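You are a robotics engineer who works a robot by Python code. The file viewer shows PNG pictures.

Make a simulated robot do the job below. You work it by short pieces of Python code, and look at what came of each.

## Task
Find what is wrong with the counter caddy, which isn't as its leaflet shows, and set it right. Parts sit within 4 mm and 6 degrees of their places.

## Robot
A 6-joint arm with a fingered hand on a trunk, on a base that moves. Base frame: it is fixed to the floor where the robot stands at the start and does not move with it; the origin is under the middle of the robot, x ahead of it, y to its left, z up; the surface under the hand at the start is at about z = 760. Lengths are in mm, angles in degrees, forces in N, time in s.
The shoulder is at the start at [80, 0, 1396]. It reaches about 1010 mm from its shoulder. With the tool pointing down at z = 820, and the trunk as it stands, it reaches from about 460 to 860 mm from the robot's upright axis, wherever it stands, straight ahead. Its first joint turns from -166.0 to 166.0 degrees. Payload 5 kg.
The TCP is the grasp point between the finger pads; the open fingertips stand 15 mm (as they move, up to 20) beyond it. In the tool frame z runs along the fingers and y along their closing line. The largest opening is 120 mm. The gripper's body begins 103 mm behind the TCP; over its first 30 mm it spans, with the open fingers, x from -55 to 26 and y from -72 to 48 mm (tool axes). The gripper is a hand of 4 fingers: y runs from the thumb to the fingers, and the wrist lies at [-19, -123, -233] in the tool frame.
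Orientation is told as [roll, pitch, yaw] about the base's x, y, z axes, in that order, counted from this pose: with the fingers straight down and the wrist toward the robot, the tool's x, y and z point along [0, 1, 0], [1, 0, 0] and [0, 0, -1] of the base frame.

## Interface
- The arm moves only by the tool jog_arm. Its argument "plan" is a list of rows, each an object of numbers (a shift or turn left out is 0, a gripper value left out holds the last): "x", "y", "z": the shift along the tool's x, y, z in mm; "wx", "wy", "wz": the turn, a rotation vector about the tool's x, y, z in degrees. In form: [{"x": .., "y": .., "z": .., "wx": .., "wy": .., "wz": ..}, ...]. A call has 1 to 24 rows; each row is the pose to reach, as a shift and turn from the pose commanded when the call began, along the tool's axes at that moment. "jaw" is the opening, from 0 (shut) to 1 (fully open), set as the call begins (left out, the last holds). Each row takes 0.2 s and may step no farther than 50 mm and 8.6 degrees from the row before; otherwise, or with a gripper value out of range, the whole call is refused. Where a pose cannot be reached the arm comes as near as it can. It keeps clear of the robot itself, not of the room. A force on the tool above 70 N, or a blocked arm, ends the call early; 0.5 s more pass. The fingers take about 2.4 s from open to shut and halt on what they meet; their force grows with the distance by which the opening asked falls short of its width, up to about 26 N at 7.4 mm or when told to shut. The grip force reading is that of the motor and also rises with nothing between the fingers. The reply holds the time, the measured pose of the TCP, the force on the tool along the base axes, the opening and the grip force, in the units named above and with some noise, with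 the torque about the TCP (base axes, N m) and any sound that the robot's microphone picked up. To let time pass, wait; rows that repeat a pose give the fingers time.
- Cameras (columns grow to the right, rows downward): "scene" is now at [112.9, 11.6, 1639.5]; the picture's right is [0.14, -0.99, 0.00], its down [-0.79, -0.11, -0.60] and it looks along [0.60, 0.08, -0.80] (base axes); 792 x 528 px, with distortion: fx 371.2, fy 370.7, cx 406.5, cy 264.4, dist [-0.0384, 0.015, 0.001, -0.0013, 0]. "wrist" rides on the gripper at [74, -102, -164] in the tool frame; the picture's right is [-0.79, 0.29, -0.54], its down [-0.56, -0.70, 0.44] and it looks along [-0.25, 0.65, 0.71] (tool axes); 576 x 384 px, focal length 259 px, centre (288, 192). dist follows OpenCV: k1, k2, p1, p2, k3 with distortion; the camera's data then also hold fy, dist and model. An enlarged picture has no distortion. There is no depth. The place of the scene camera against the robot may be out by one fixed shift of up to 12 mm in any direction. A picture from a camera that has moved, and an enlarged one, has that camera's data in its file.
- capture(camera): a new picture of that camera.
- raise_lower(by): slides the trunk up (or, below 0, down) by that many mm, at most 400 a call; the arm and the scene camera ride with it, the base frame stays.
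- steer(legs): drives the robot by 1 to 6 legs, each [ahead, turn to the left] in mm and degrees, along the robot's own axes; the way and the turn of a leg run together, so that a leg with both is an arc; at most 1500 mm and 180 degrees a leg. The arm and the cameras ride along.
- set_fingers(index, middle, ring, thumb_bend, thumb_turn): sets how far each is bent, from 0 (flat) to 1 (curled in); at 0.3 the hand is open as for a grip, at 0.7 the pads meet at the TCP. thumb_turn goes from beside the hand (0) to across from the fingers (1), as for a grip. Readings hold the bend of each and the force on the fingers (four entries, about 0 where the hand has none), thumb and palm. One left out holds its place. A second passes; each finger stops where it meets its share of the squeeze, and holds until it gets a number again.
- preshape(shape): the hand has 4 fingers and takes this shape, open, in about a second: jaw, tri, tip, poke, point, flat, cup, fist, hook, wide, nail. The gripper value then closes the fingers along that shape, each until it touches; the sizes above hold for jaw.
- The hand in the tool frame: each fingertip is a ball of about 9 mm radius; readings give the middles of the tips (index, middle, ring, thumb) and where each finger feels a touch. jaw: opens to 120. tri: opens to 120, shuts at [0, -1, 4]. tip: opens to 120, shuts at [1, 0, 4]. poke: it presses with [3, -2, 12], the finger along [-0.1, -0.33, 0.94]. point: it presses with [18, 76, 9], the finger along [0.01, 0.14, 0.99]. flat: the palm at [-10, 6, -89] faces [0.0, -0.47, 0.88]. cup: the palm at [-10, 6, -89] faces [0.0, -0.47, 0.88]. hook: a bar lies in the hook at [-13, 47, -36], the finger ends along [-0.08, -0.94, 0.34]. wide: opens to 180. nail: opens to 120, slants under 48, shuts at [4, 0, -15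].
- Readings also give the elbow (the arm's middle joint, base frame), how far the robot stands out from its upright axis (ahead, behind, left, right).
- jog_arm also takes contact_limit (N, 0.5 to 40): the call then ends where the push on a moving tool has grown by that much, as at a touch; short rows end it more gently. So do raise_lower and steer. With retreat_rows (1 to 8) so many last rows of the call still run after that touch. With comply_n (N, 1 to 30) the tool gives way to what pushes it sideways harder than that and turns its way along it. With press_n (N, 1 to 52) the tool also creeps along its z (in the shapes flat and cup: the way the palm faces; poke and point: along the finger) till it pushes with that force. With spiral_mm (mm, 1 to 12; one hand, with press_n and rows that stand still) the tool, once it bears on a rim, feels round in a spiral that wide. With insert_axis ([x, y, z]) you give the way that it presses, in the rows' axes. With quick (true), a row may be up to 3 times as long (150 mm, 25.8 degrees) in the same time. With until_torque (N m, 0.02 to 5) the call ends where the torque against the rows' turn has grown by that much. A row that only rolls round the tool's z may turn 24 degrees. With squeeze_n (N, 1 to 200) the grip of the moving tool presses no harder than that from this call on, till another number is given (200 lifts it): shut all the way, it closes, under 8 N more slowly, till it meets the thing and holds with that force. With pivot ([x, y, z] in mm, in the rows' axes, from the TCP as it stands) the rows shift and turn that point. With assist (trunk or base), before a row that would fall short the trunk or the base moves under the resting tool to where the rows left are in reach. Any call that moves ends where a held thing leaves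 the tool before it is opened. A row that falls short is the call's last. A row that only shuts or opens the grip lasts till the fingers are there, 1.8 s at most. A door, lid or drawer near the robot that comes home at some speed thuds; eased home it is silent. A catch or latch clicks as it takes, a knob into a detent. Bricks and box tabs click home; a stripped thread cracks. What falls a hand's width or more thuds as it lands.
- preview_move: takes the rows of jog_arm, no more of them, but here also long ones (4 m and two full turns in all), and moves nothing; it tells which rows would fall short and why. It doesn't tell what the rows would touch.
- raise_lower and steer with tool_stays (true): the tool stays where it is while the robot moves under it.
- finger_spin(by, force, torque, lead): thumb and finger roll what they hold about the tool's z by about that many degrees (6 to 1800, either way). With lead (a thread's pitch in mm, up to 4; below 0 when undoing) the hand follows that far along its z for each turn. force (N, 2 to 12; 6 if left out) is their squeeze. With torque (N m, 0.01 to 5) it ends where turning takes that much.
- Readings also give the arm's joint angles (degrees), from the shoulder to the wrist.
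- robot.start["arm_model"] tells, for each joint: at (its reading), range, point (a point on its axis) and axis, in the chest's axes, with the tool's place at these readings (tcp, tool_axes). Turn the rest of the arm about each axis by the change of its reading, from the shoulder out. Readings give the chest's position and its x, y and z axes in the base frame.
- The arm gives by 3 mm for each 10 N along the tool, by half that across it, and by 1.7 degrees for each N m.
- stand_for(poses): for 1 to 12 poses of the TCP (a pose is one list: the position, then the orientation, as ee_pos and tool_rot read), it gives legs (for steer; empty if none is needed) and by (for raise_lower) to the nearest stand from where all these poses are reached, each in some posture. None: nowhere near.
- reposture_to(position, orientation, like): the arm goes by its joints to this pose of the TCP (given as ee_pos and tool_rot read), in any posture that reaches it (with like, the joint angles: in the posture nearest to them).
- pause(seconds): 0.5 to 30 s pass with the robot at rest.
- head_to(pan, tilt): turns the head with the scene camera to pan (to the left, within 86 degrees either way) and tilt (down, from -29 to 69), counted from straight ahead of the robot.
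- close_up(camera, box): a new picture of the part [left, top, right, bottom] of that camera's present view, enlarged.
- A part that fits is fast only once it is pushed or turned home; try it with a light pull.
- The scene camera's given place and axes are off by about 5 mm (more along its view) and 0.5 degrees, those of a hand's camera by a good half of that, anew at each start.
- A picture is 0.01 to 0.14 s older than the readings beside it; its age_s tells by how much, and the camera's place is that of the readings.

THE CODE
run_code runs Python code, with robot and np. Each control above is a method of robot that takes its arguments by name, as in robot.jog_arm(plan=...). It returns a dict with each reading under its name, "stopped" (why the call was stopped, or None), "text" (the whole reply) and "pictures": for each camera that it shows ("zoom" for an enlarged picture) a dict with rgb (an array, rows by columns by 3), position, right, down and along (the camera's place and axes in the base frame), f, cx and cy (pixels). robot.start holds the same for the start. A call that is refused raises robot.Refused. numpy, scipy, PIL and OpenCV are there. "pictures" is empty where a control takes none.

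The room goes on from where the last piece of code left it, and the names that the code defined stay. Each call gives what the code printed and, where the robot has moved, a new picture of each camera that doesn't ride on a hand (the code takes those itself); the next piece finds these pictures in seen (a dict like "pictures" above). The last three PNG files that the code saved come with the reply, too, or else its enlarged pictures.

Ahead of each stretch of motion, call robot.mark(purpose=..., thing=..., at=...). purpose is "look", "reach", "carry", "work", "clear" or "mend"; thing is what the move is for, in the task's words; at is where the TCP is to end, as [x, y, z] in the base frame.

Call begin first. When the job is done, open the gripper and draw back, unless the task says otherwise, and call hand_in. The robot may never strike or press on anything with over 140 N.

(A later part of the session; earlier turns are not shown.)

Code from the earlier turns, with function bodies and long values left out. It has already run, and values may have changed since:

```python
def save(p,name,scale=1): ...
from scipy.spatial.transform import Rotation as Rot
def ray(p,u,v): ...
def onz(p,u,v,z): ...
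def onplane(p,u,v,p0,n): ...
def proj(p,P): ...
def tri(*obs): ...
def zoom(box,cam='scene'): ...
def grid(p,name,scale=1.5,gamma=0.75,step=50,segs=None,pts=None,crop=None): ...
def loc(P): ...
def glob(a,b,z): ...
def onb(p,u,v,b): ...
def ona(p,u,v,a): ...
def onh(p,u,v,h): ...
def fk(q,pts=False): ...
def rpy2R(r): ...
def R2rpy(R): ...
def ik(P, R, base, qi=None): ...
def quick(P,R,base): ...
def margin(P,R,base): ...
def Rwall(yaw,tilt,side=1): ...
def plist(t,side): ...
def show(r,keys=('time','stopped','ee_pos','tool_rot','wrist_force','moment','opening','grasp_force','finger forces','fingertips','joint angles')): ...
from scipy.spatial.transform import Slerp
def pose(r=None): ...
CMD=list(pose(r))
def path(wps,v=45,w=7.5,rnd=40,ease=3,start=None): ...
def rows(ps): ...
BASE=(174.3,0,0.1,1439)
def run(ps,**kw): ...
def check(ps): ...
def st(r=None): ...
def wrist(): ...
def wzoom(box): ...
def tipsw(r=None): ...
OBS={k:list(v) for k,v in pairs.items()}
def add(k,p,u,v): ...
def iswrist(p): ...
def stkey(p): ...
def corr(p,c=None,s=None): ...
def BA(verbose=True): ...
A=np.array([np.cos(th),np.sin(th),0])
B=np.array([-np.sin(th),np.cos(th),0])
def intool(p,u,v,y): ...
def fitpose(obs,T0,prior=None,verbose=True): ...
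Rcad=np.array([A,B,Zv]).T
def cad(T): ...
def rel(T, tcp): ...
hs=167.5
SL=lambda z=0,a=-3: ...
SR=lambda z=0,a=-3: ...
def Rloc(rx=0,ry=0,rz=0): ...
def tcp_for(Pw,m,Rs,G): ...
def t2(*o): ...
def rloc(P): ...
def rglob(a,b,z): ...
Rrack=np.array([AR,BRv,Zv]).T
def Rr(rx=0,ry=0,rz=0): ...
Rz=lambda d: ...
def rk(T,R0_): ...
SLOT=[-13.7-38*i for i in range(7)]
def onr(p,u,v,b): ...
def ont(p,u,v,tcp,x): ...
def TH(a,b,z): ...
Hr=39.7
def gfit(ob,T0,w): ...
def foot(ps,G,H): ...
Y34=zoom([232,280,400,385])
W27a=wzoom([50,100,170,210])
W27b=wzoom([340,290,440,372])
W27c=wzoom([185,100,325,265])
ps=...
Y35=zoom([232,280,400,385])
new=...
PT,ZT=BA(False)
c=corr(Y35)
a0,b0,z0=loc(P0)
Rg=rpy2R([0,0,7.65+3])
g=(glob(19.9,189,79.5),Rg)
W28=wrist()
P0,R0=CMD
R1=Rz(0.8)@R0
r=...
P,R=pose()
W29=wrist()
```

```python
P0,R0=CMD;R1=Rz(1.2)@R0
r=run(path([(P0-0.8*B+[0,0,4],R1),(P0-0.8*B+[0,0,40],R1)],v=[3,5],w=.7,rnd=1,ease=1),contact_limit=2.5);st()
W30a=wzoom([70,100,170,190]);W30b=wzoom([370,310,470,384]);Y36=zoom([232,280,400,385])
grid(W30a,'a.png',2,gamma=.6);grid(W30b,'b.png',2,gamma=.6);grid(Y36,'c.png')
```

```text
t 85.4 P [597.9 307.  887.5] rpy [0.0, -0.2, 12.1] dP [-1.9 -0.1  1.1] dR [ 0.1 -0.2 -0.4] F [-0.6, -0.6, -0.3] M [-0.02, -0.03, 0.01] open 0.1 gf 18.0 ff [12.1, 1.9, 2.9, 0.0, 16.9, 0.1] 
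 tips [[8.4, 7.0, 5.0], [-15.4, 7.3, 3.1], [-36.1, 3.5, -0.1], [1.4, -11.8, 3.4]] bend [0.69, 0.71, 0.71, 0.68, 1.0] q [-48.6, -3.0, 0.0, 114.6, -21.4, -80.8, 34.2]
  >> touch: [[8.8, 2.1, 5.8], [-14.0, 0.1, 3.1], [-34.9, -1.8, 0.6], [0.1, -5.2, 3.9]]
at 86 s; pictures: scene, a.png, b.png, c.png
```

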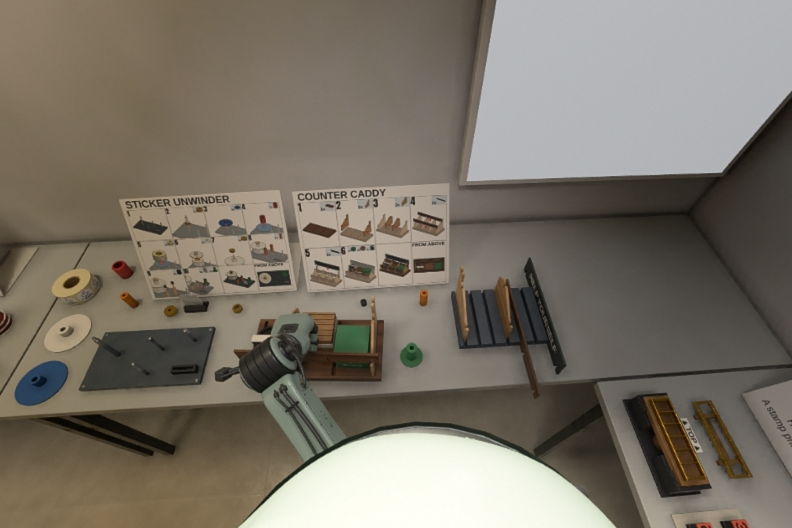

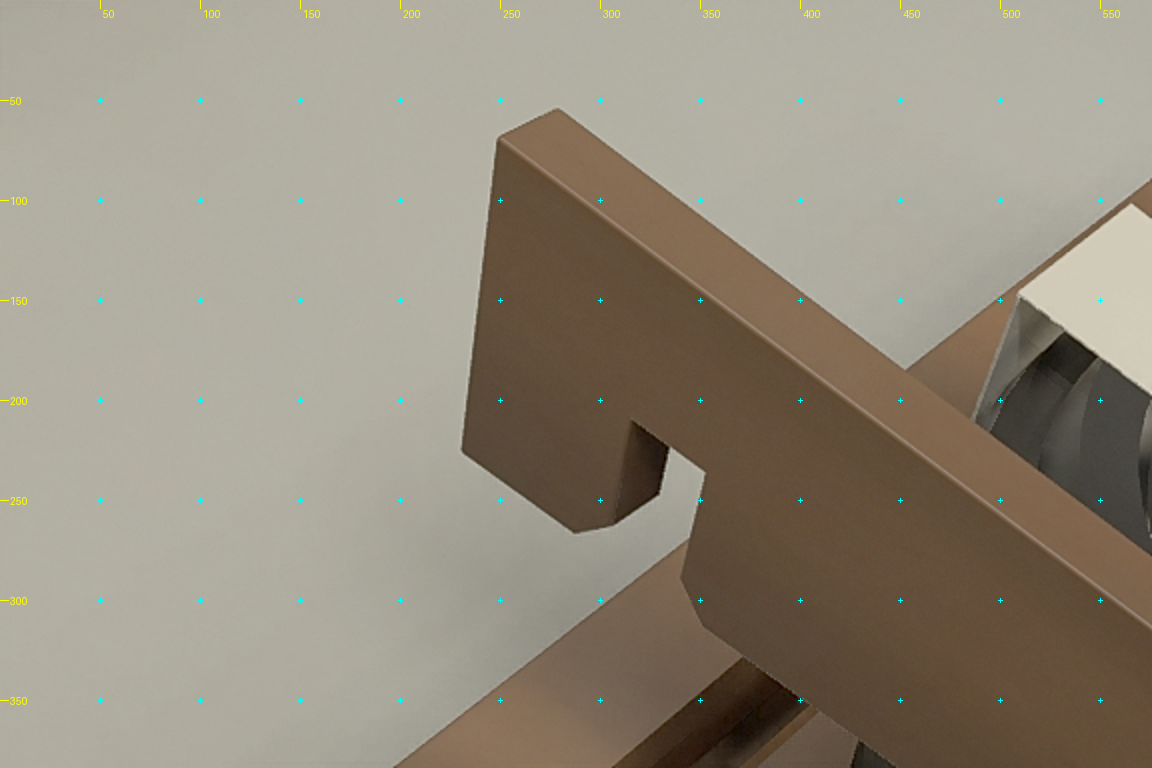

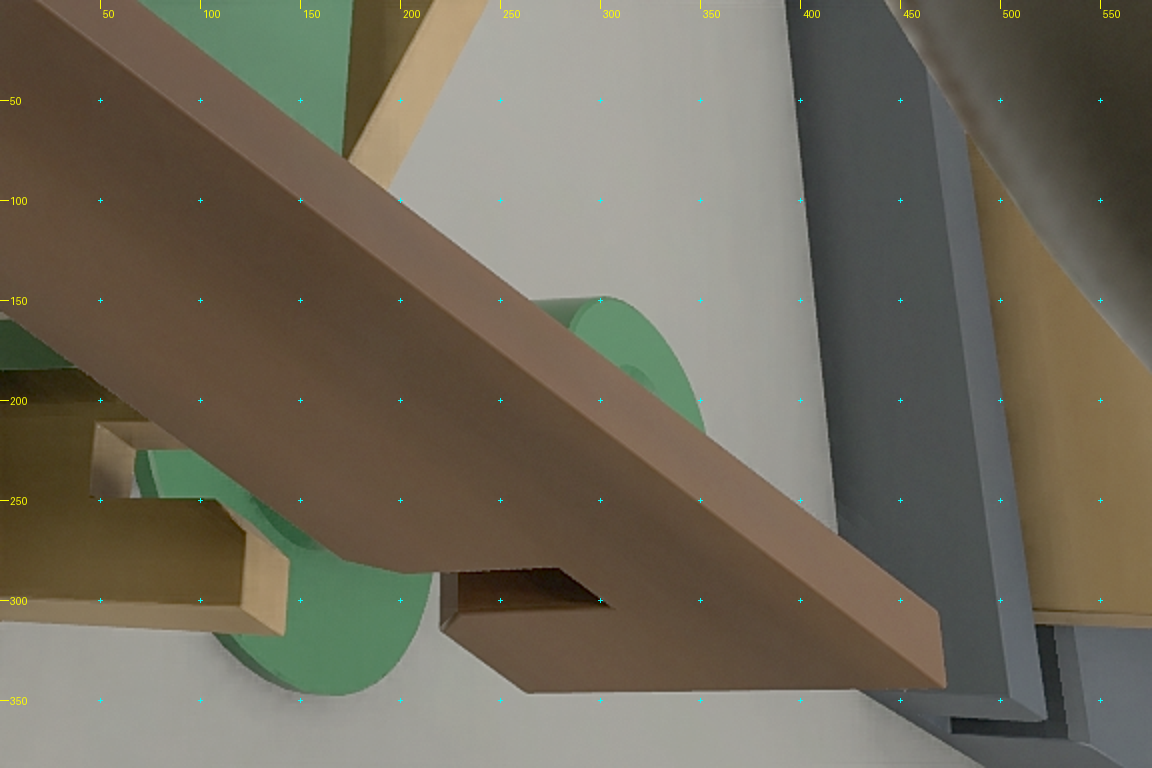

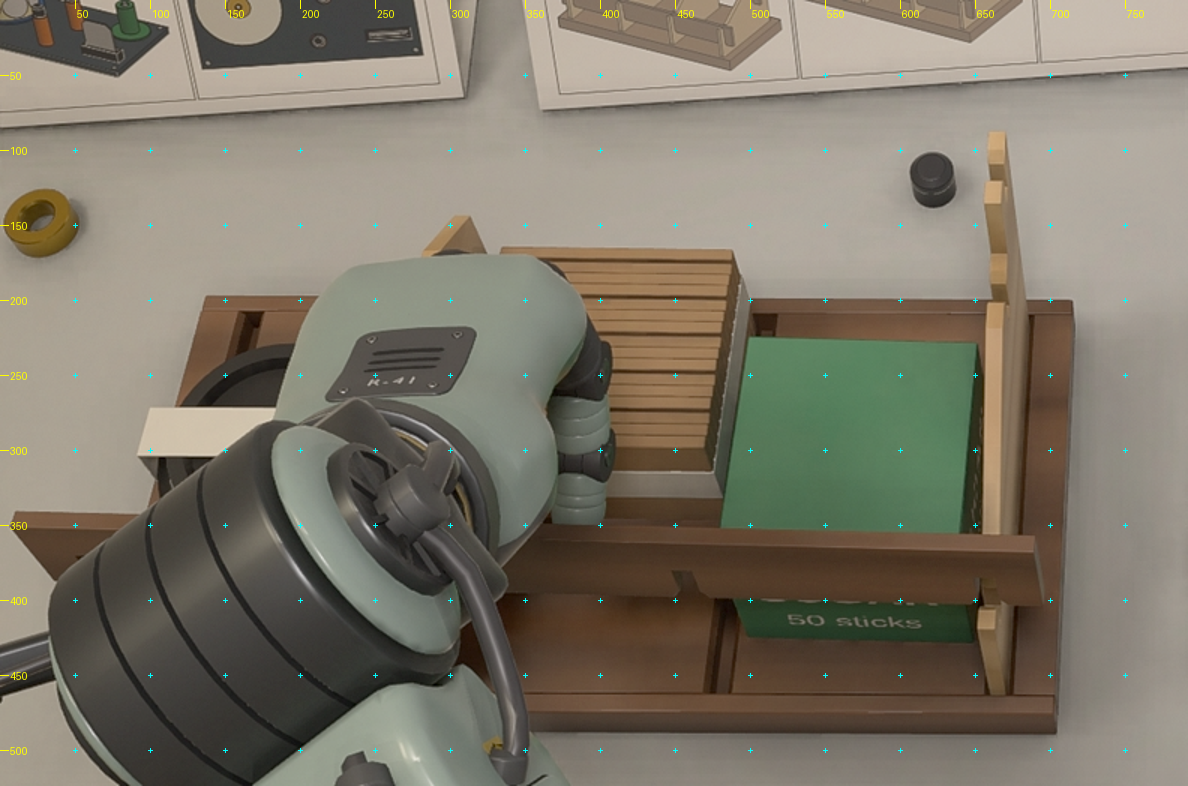

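```python
ob=[(W30a,248.5,68.5,SL()),(W30a,279,54,SL(0,3)),(W30a,231,226,SL(Hr)),(W30a,316,209,(-3,hs-14,-20)),(W30b,473,344,SR()),(W30b,469,306,SR(0,3)),(W30b,264,346,SR(Hr)),(W30b,307,304,(-3,-hs+14,-20)),(Y36,8,351,SL()),(Y36,689,368,SR()),(Y36,695,404,SR(Hr))]
T,GF=gfit(ob,(glob(20,169,135),Rcad),W30a);print(cad(T))
Rs2=Rrack@Rz(90)
CMD[:]=pose();P0,R0=CMD
h2=tcp_for(rglob(19,SLOT[2],26+14),(0,0,-Hr),Rs2,GF);print(rloc(h2[0]),R2rpy(h2[1]))
sl=Slerp([0,1],Rot.from_matrix([R0,h2[1]]))
wp=[(P0+[-5,-25,85],sl(0.12).as_matrix()),([660,60,985],sl(.7).as_matrix()),(h2[0]+[-15,0,160],sl(1).as_matrix()),h2]
ps=path(wp,v=[30,45,45,35],rnd=[35,100,35]);check(ps)
print([round(float(margin(P,R,BASE))) for P,R in ps])
F=foot(ps,GF,Hr)
for f in F: print(f[0],f[-1],loc(f[0]),rloc(f[0]))
pv=robot.preview_move(plan=rows(ps[:24]));print(pv['text'][:600])
```

```text
res [0.2 0.1 0.2 0.3 0.1 0.2 0.2 0.2 0.6 0.2 0.5]
in hand [-19.7  -2.6  -6.5] [ 2.8 -1.5  6.1]
(array([ 19.2, 167.6, 134. ]), array([-1.6,  2.5, -1.6]))
[ -1.1 -88.9  73.8] [  1.4  -2.8 108. ]
23 rows, min margin -20.0
[31, 29, 24, 20, 16, 15, 15, 17, 13, 8, 2, -3, -8, -12, -16, -19, -20, -16, -11, -6, -1, 3, 4]
[617.3 118.2 863.8] [578.4 450.8 854.2] [ 14.3  -2.3 103.8] [-61.2 208.  103.8]
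[622.7 114.8 877.6] [572.8 446.  868.5] [ 19.2  -6.3 117.6] [-56.6 203.6 117.6]
[631.6 109.7 900.7] [563.4 437.6 892.2] [ 27.4 -12.5 140.7] [-48.9 196.8 140.7]
[644.  101.7 927.2] [552.8 424.  919.5] [ 38.6 -22.1 167.2] [-38.4 186.4 167.2]
[668.   87.3 941.8] [541.8 397.5 935.3] [ 60.5 -39.6 181.8] [-17.9 167.3 181.8]
[698.1  69.6 944.3] [533.2 361.2 939.1] [ 87.9 -61.2 184.3] [  7.8 143.8 184.3]
[727.2  53.4 945.3] [526.5 321.5 941.3] [114.6 -81.1 185.3] [ 33.  121.9 185.3]
[754.5  39.6 946.3] [521.2 280.  943.4] [139.9 -98.4 186.3] [ 56.9 102.9 186.3]
[779.7  28.2 947.4] [517.6 236.8 945.5] [ 163.3 -113.1  187.4] [ 79.1  86.4 187.4]
[802.4  18.6 948.5] [515.8 192.  947.4] [ 184.5 -125.6  188.5] [ 99.4  72.4 188.5]
[822.4  10.6 949.7] [516.  146.  949.2] [ 203.3 -136.2  189.7] [117.3  60.4 189.7]
[839.6   3.  950.9] [518.5  98.6 950.9] [ 219.3 -146.   190.9] [132.5  49.4 190.9]
[856.3 -21.6 952.7] [527.5  42.6 953. ] [ 232.6 -172.6  192.7] [143.8  21.9 192.7]
[871.2 -45.9 954.5] [537.7 -13.7 954.8] [ 244.1 -198.7  194.5] [153.4  -4.9 194.5]
[884.1 -70.  956.2] [549.1 -70.2 956.5] [ 253.7 -224.3  196.2] [161.1 -31.2 196.2]
[895.4 -94.2 957.9] [ 561.9 -126.6  958.2] [ 261.6 -249.7  197.9] [167.1 -57.1 197.9]
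[ 904.5 -113.6  951.1] [ 576.6 -182.5  951.1] [ 268.1 -270.2  191.1] [172.  -78.  191.1]
[ 909.9 -122.   919.4] [ 582.1 -191.1  919.4] [ 272.3 -279.3  159.4] [175.5 -87.4 159.4]
[ 913.1 -122.   885.3] [ 585.3 -191.1  885.3] [ 275.5 -279.7  125.3] [178.7 -88.1 125.3]
[ 916.3 -122.   851.2] [ 588.5 -191.1  851.2] [ 278.7 -280.1   91.2] [181.8 -88.7  91.2]
[ 918.9 -122.   822.7] [ 591.1 -191.1  822.7] [ 281.3 -280.5   62.7] [184.4 -89.3  62.7]
[ 920.5 -122.   805.7] [ 592.7 -191.1  805.7] [ 282.9 -280.7   45.7] [186.  -89.6  45.7]
[ 921.1 -122.   800. ] [ 593.3 -191.1  800. ] [ 283.4 -280.8   40. ] [186.5 -89.7  40. ]
would fall short: row 12, 13, 14, 15, 16, 17, 18, 19, 20, 21, 22, 23 (row 12: joint 5 at its end (1 is at the shoulder); short by 15.0 mm and 3.0 degrees; another posture of the arm reaches the last pose; with assist the robot looks for a place from which the rows are in reach)
fingertips at the last pose, as now bent (base frame): [[731.0, -154.0, 829.0], [753.0, -148.0, 829.0], [774.0, -144.0, 833.0], [744.0, -171.0, 830.0]]
at 86 s; pictures: scene
```

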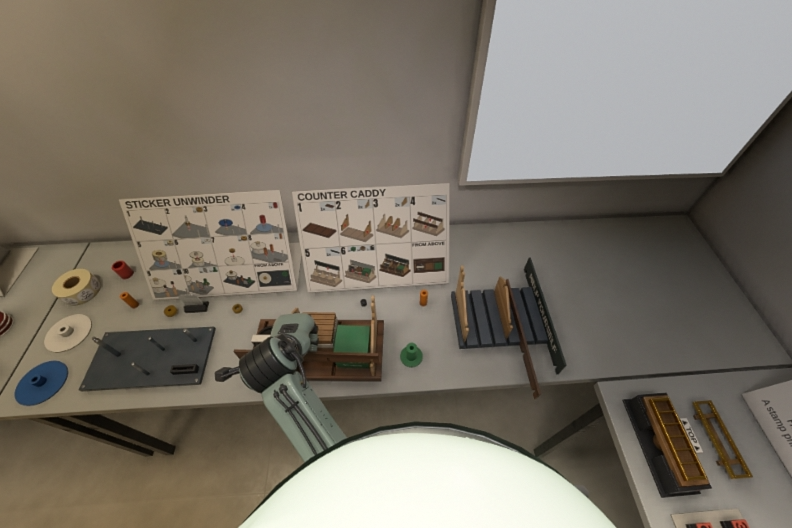

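```python
def Rtilt(R,t,yaw): # far end up about the horizontal normal of the part
    n=Rz(yaw)@np.array([0,1.,0]);return Rot.from_rotvec(-np.radians(t)*n).as_matrix()@R
WALL=np.array([(0,74),(26,74),(91.5,114),(120,114),(120,150),(150,150)]);DIV=np.array([(0,74),(26,74),(91.5,114),(120,114),(150,89)])
def plate(prof,f,a0,b,z0):
    s=np.arange(0,150.1,3);top=np.interp(s,prof[:,0]+np.arange(len(prof))*1e-3,prof[:,1])
    return np.array([f(a0+x,b,z0+z) for x,t in zip(s,top) for z in np.r_[np.arange(10,t,8),t]])
def boxpts(f,a0,a1,b0,b1,z): return np.array([f(a,b,z) for a in np.linspace(a0,a1,12) for b in np.linspace(b0,b1,12)])
from scipy.spatial import cKDTree
lb=PT['leaf BL'];lr=PT['leaf BR'];lt=PT['leaf TL']
LEAF=np.array([lb+(lr-lb)*s+(lt-lb)*t for s in np.linspace(-1,1,90) for t in np.linspace(0,1,30)])
OB={'rwall':plate(WALL,glob,6.7,19.3,11),'div3':plate(DIV,glob,6.7,218.8,11),'lids':boxpts(glob,25,110,226,311,105),'green':boxpts(glob,25,107,28,110,100),'pack':boxpts(glob,70,151,122,208,85),
'spool':np.array([[681+x,53+y,817] for x in (-12,0,12) for y in (-12,0,12)]+[[838+x,40+y,812] for x in (-10,0,10) for y in (-10,0,10)]),'leaf':LEAF,'wall0':plate(WALL,rglob,15,SLOT[0],5.5),'divr':plate(DIV,rglob,15.7,SLOT[3],5.5),
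'sign':np.array([rglob(a,SLOT[6],68) for a in np.arange(-90,246,4)]),'brail':np.array([rglob(a,SLOT[4],46) for a in np.arange(-147,189,4)])}
RAILP=np.array([[0,s,-z] for s in np.linspace(-hs,hs,68) for z in (0,20,40)])
def clear(ps,G,pts,skip=()):
    dense=[]
    for (p,r_),(q,s_) in zip([tuple(CMD)]+ps[:-1],ps):
        sl=Slerp([0,1],Rot.from_matrix([r_,s_]))
        dense+=[(p+(q-p)*t,sl(t).as_matrix()) for t in (.2,.4,.6,.8,1)]
    X=np.array([P+(R@(G[0][:,None]+G[1]@pts.T)).T for P,R in dense])
    out={}
    for k,v in OB.items():
        if k in skip: continue
        d=cKDTree(v).query(X.reshape(-1,3))[0].reshape(len(X),-1).min(1);out[k]=(round(float(d.min())),int(d.argmin()//5))
    print(out,'lowest',round(float(X[:,:,2].min())))
wp=[(P0+[-8,-25,85],sl(0.12).as_matrix()),([665,75,965],Rtilt(sl(.66).as_matrix(),14,-22)),(h2[0]+[-12,0,100],Rtilt(h2[1],24,11.9)),(h2[0]+[-3,0,35],Rtilt(h2[1],10,11.9)),h2]
ps=path(wp,v=[30,45,45,30,20],rnd=[35,100,30,15]);check(ps)
print([round(float(margin(P,R,BASE))) for P,R in ps]);clear(ps,GF,RAILP)
```

```text
23 rows, min margin -5.3
[31, 29, 24, 20, 16, 15, 15, 15, 17, 18, 15, 11, 7, 4, 0, -3, -5, -5, -4, -1, 1, 3, 4]
{'rwall': (14, 0), 'div3': (8, 0), 'lids': (7, 0), 'green': (9, 0), 'pack': (52, 0), 'spool': (87, 0), 'leaf': (97, 22), 'wall0': (50, 15), 'divr': (38, 22), 'sign': (152, 21), 'brail': (76, 21)} lowest 800
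at 86 s; pictures: none, as the robot has not moved
```

```python
wp=[(P0+[-8,-25,85],sl(0.12).as_matrix()),([670,75,955],Rtilt(sl(.66).as_matrix(),17,-22)),(h2[0]+[0,0,68],Rtilt(h2[1],29,11.9)),(h2[0]+[0,0,32],Rtilt(h2[1],15,11.9)),h2]
ps=path(wp,v=[30,45,45,30,20],rnd=[35,100,22,15]);check(ps)
print([round(float(margin(P,R,BASE))) for P,R in ps]);clear(ps,GF,RAILP)
pv=robot.preview_move(plan=rows(ps[:24]));print(pv['text'][:400])
```

```text
23 rows, min margin -0.0
[31, 29, 24, 20, 16, 15, 15, 16, 17, 19, 19, 15, 12, 9, 6, 3, 1, 0, 0, 1, 2, 3, 4]
{'rwall': (14, 0), 'div3': (8, 0), 'lids': (7, 0), 'green': (9, 0), 'pack': (52, 0), 'spool': (77, 13), 'leaf': (97, 22), 'wall0': (35, 15), 'divr': (38, 19), 'sign': (152, 21), 'brail': (76, 21)} lowest 795
every row is in reach
fingertips at the last pose, as now bent (base frame): [[731.0, -154.0, 829.0], [753.0, -148.0, 829.0], [774.0, -144.0, 833.0], [744.0, -171.0, 830.0]]
at 86 s; pictures: scene
```

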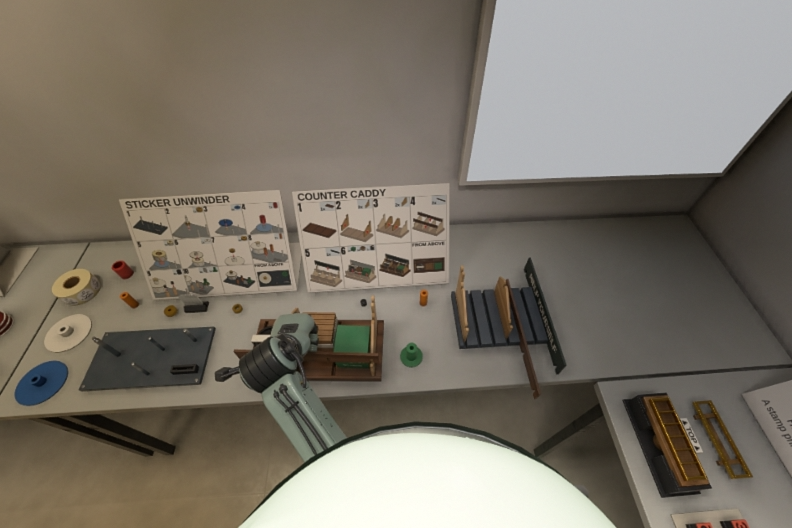

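```python
wp=[(P0+[-8,-25,85],sl(0.12).as_matrix()),([670,75,955],Rtilt(sl(.66).as_matrix(),18,-22)),(h2[0]+[0,0,63],Rtilt(h2[1],31,11.9)),(h2[0]+[0,0,28],Rtilt(h2[1],16,11.9)),h2]
ps=path(wp,v=[30,45,45,30,20],rnd=[35,100,22,15]);check(ps);clear(ps,GF,RAILP)
r=run(ps);st()
W31=wrist();grid(W31,'a.png',2,gamma=.6)
W31a=wzoom([70,100,170,190]);W31b=wzoom([370,310,470,384]);Y37=zoom([440,260,580,400]);grid(Y37,'b.png')
```

```text
23 rows, min margin 0.9
{'rwall': (14, 0), 'div3': (8, 0), 'lids': (7, 0), 'green': (9, 0), 'pack': (52, 0), 'spool': (75, 13), 'leaf': (97, 22), 'wall0': (36, 14), 'divr': (38, 19), 'sign': (152, 21), 'brail': (76, 21)} lowest 789
t 90.4 P [ 739.3 -159.8  833.4] rpy [1.9, -2.8, 108.2] dP [ 1.9  0.2 -0.4] dR [-0.2  0.5  0.3] F [-0.7, -0.3, -0.9] M [-0.01, -0.01, -0.04] open 0.1 gf 17.9 ff [12.1, 1.9, 3.1, 0.1, 16.9, 0.1] 
 tips [[8.4, 7.0, 5.0], [-14.4, 6.7, 6.0], [-36.1, 3.5, -0.1], [1.4, -11.8, 3.4]] bend [0.69, 0.7, 0.71, 0.68, 1.0] q [26.8, 40.1, 0.0, 40.6, 27.6, -110.0, -131.6]
  >> touch: [[9.4, 2.3, 5.8], [-12.9, -1.2, 4.3], [-35.1, -3.3, -0.3], [-0.3, -5.3, 4.1]]
at 90 s; pictures: scene, a.png, b.png
```

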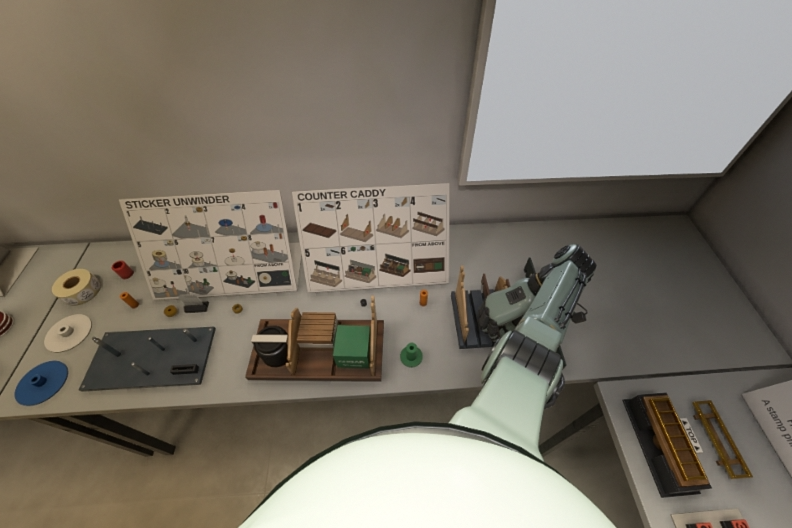

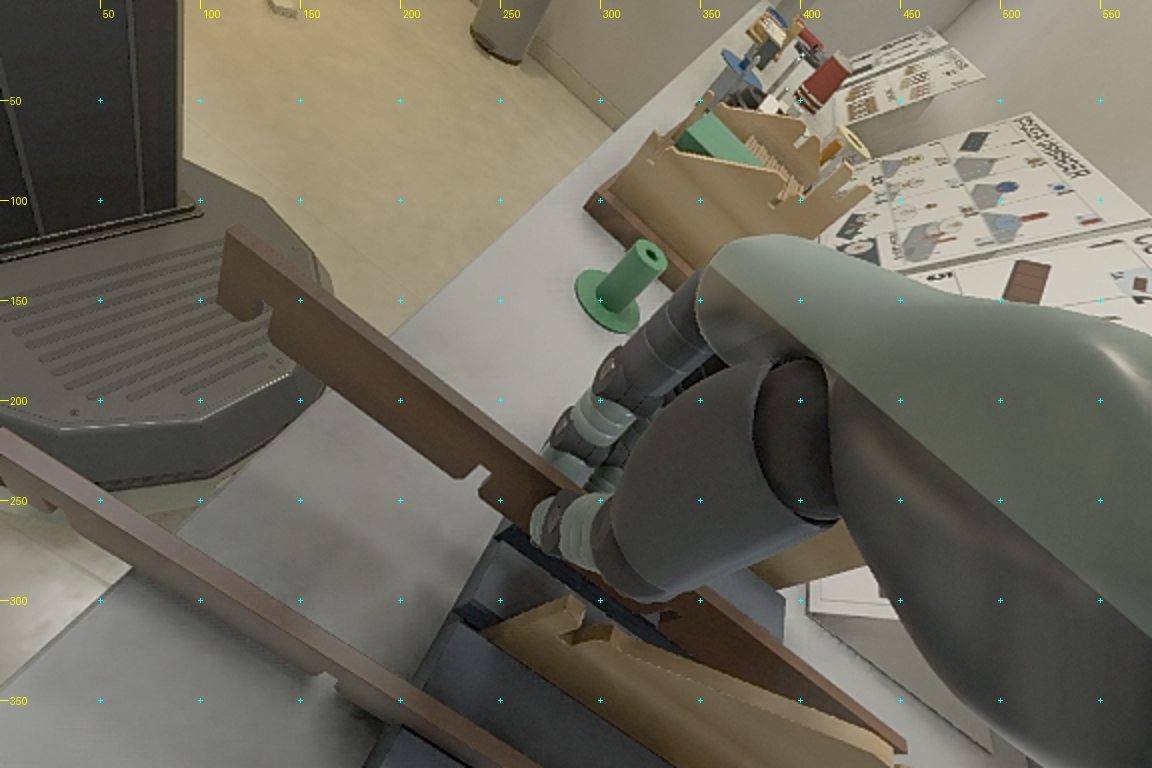

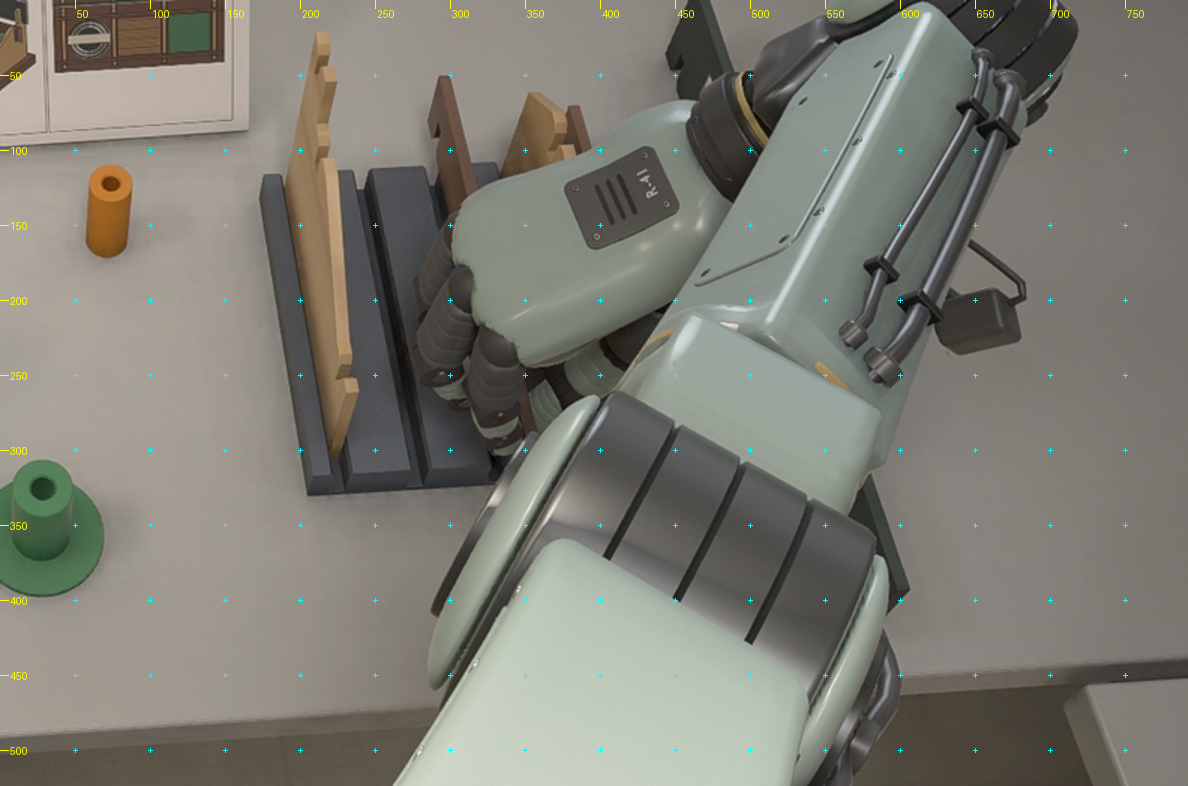

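```python
W31c=wzoom([195,235,315,330]);grid(W31a,'a.png',2,gamma=.6);grid(W31b,'b.png',2,gamma=.6);grid(W31c,'c.png',2,gamma=.5)
Y38=zoom([450,260,520,310]);Y39=zoom([240,295,390,385]);W31d=wzoom([280,40,440,150])
```

```text
at 90 s; pictures: a.png, b.png, c.png
```

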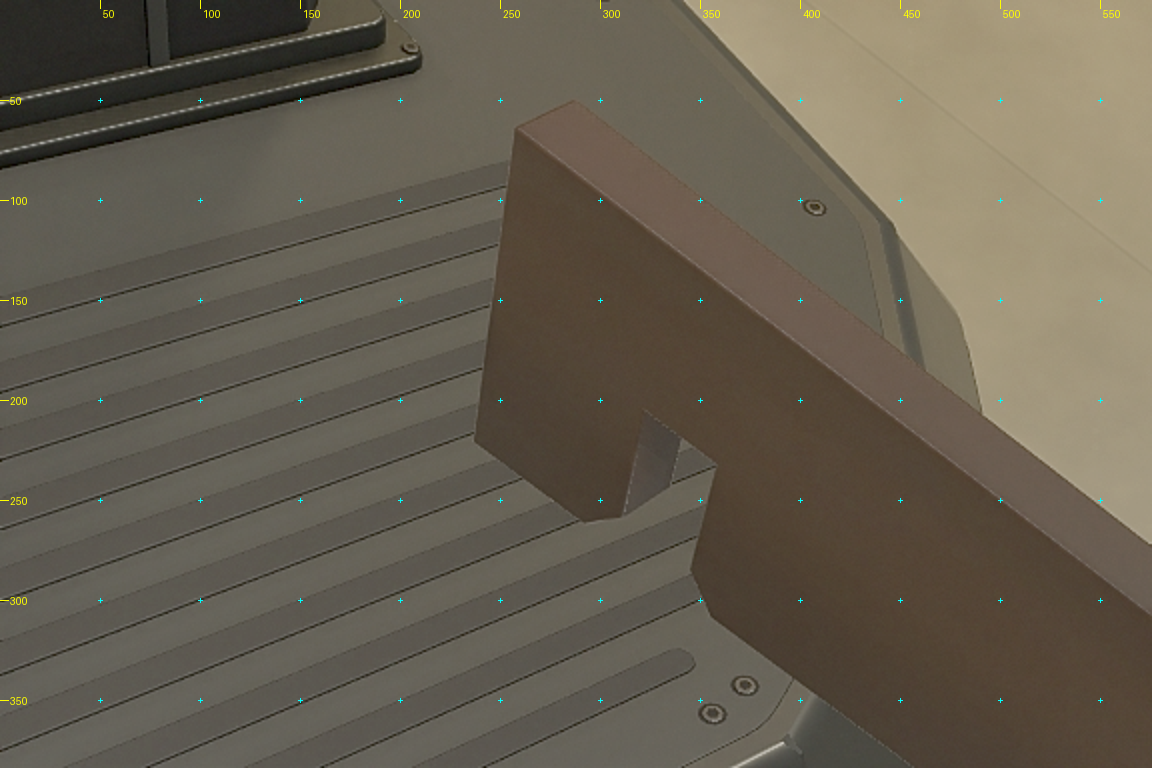

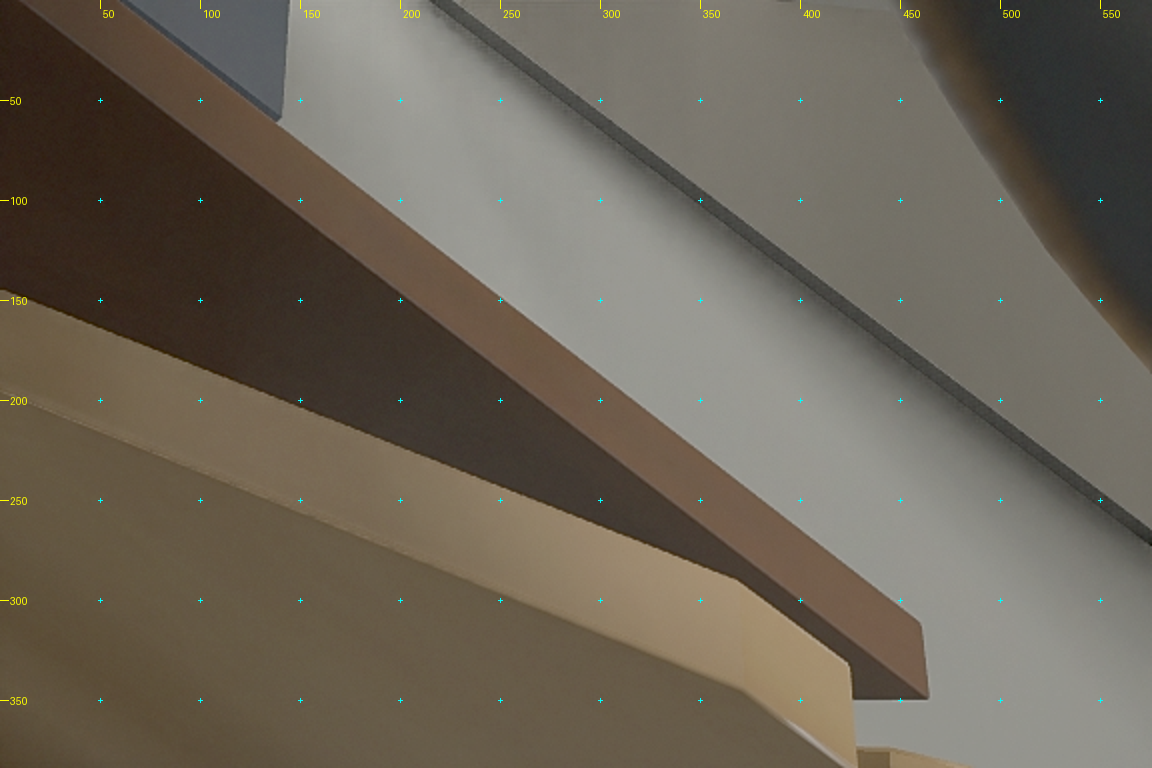

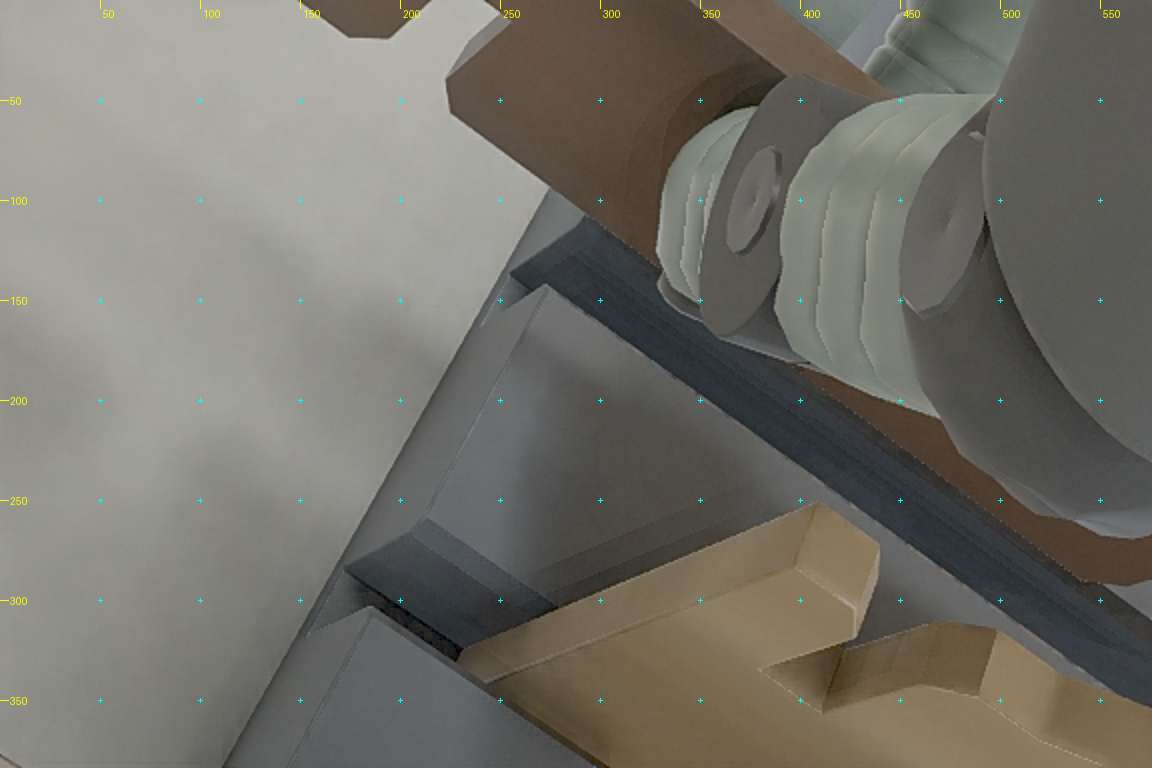

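```python
grid(Y38,'a.png');grid(Y39,'b.png');grid(W31d,'c.png',2,gamma=.7)
```

```text
at 90 s; pictures: a.png, b.png, c.png
```

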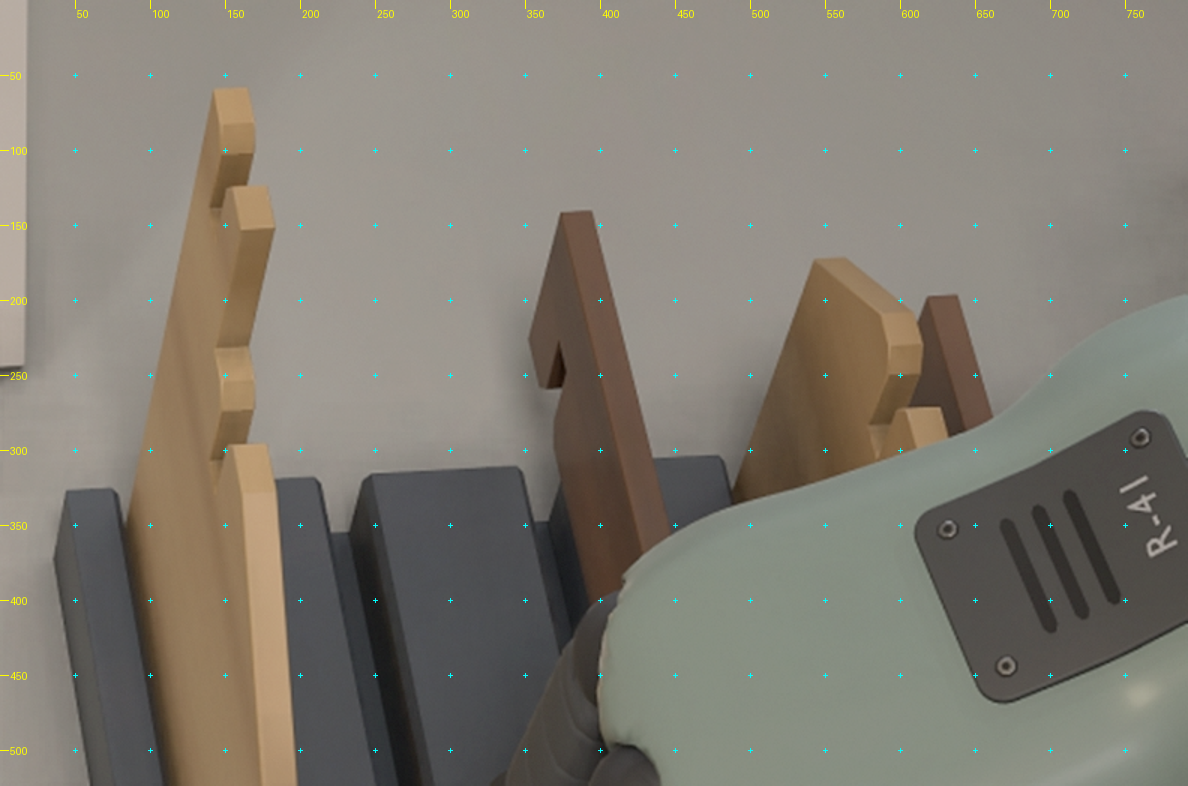

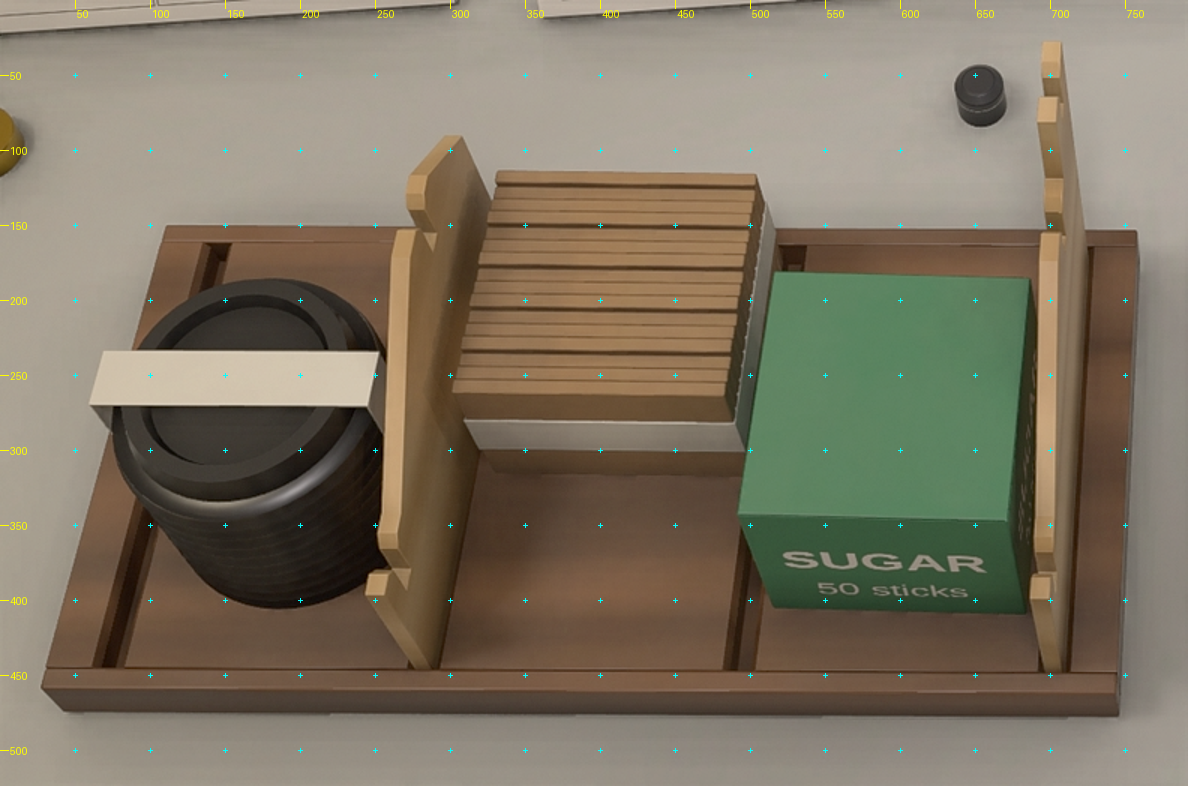

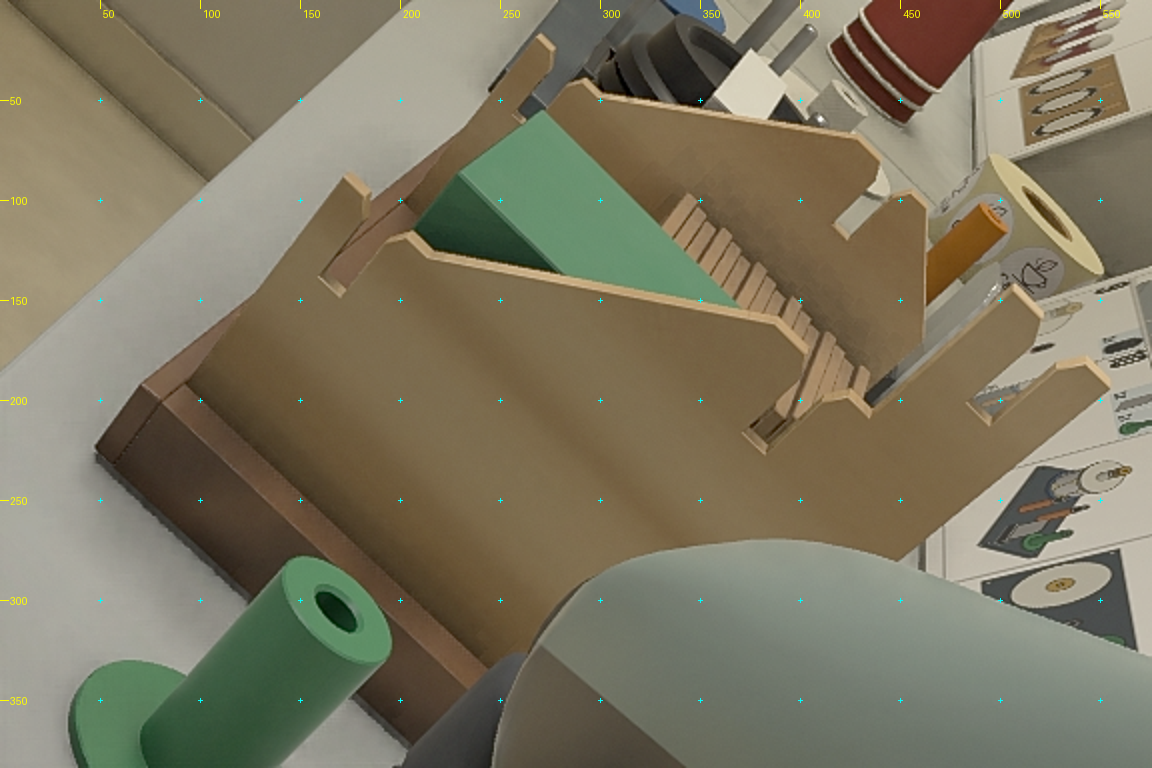

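```python
for x in [('r2 front left',W31c,293,106),('r2 front right',W31c,273,142),('r3 front left',W31c,214,259),('r3 front right',W31c,185,303),('FRtop',W31d,71,192),('FRbot',W31d,47,224),('green hole',W31d,168,304),('FRtop',Y39,744,461),('FLtop',Y39,27,457),('BLtop',Y39,111,150),('BRtop',Y39,758,154),('rack BLtop',Y38,44,326),('r3 back left',Y38,480,304)]: add(*x)
PT,ZT=BA(False)
for k in ('r2 front left','r2 front right','r3 front left','r3 front right','r3 back left','rack BLtop','rack FLtop'): print(k,rloc(PT[k]))
print('slot 2 back',rloc(onz(corr(Y38),345,310,785)))
ob=[(W31a,257.5,64,SL()),(W31a,287,50,SL(0,3)),(W31a,237,220,SL(Hr)),(W31a,322,205,(-3,hs-14,-20)),(W31b,465,349,SR()),(W31b,460.5,311,SR(0,3)),(Y38,394,140,SR()),(Y38,374,141,SR(0,3)),(Y38,352,226,SR(Hr,3))]
T,GF=gfit(ob,(rglob(19,SLOT[2],80),Rs2),W31a);print(rk(T,Rs2))
for m in ((0,19,-Hr),(0,-150,-Hr)): print(rloc(T[0]+T[1]@np.array(m)))
c=corr(Y39);print('pack',[onh(c,u,v,85.3)[:2] for u,v in [(301,260),(483,263),(503,116),(331,114)]],'green',[onh(c,u,v,99.7)[:2] for u,v in [(491,342),(671,346),(686,186),(516,181)]])
print('walls',[onb(corr(W31d),u,v,16.3) for u,v in [(555,193),(171,88)]],[onb(corr(W31d),u,v,215.8) for u,v in [(270,17),(463,102)]])
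```

```text
scene [-0.43, -6.42, -3.69, -0.06, 0.21, -0.21] 
wrist [0.52, -0.14, 1.84, 0.14, 0.13, 0.08] table 762.7 cost 90.4 known res [0.9 0.7 1.6 2.9 1.7]
r2 front left [ -0.1 -85.1  23.8]
r2 front right [ -0.2 -95.3  24.1]
r3 front left [   0.4 -122.8   23.7]
r3 front right [  -0.2 -133.3   24.6]
r3 back left [ 162.3 -119.    35.3]
rack BLtop [167.9   0.3  26.1]
rack FLtop [-1.1  0.8 26.1]
slot 2 back [169.  -84.4  25. ]
res [0.1 0.3 0.1 0.2 0.2 0.2 0.7 0.3 0.4]
in hand [-21.   -4.7  -8. ] [ 2.7 -0.8  6. ]
(array([ 22.5, -91.8,  80.5]), array([-0.1,  1.2,  0.3]))
[  2.7 -92.   41.2]
[171.6 -91.   37.5]
pack [array([ 72.3, 207.9]), array([ 71.8, 122.1]), array([150.6, 122.5]), array([150.7, 207.7])] green [array([ 26.6, 110.3]), array([25.6, 29.1]), array([105.6,  27.9]), array([107.4, 108.8])]
walls [array([156.1,  16.3, 161.2]), array([ 6.5, 16.3, 85.7])] [array([  6.1, 215.8,  87.3]), array([125.6, 215.8, 127. ])]
at 90 s; pictures: none, as the robot has not moved
```

```python
OBS['r3 back left']=OBS['r3 back left'][:2]
CMD[:]=pose()
a1=tcp_for(rglob(21,SLOT[2],32),(0,0,-Hr),Rs2,GF);a2=tcp_for(rglob(21,SLOT[2],8),(0,0,-Hr),Rs2,GF)
ps=path([a1,a2],v=[4,5],w=1.5,rnd=2,ease=1);check(ps)
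r=run(ps,contact_limit=2.5);st()
P,R=pose();print('foot',rloc(P+R@(GF[0]+GF[1]@np.array([0,0,-Hr]))),rloc(P))
W32=wrist();grid(W32,'a.png',2,gamma=.6)
```

```text
9 rows, min margin 2.2
t 92.7 P [ 740.2 -157.   801.6] rpy [0.5, -2.5, 107.8] dP [2.7 0.9 1.4] dR [-0.2 -0.2 -0.1] F [-0.4, -0.6, -0.1] M [-0.02, 0.02, 0.01] open 0.1 gf 18.0 ff [11.9, 1.8, 3.0, 0.0, 17.3, 0.0] 
 tips [[8.4, 7.0, 5.0], [-14.4, 6.7, 6.0], [-36.1, 3.5, -0.1], [1.4, -11.8, 3.4]] bend [0.69, 0.7, 0.71, 0.68, 1.0] q [27.0, 41.6, 0.0, 32.1, 27.3, -102.7, -135.4]
  >> touch: [[9.2, 1.8, 4.6], [-12.3, 0.0, 4.1], [-35.4, -2.5, 0.3], [0.0, -5.2, 4.4]]
foot [ 23.9 -89.6   9.5] [  2.3 -86.6  41.6]
at 93 s; pictures: scene, a.png
```

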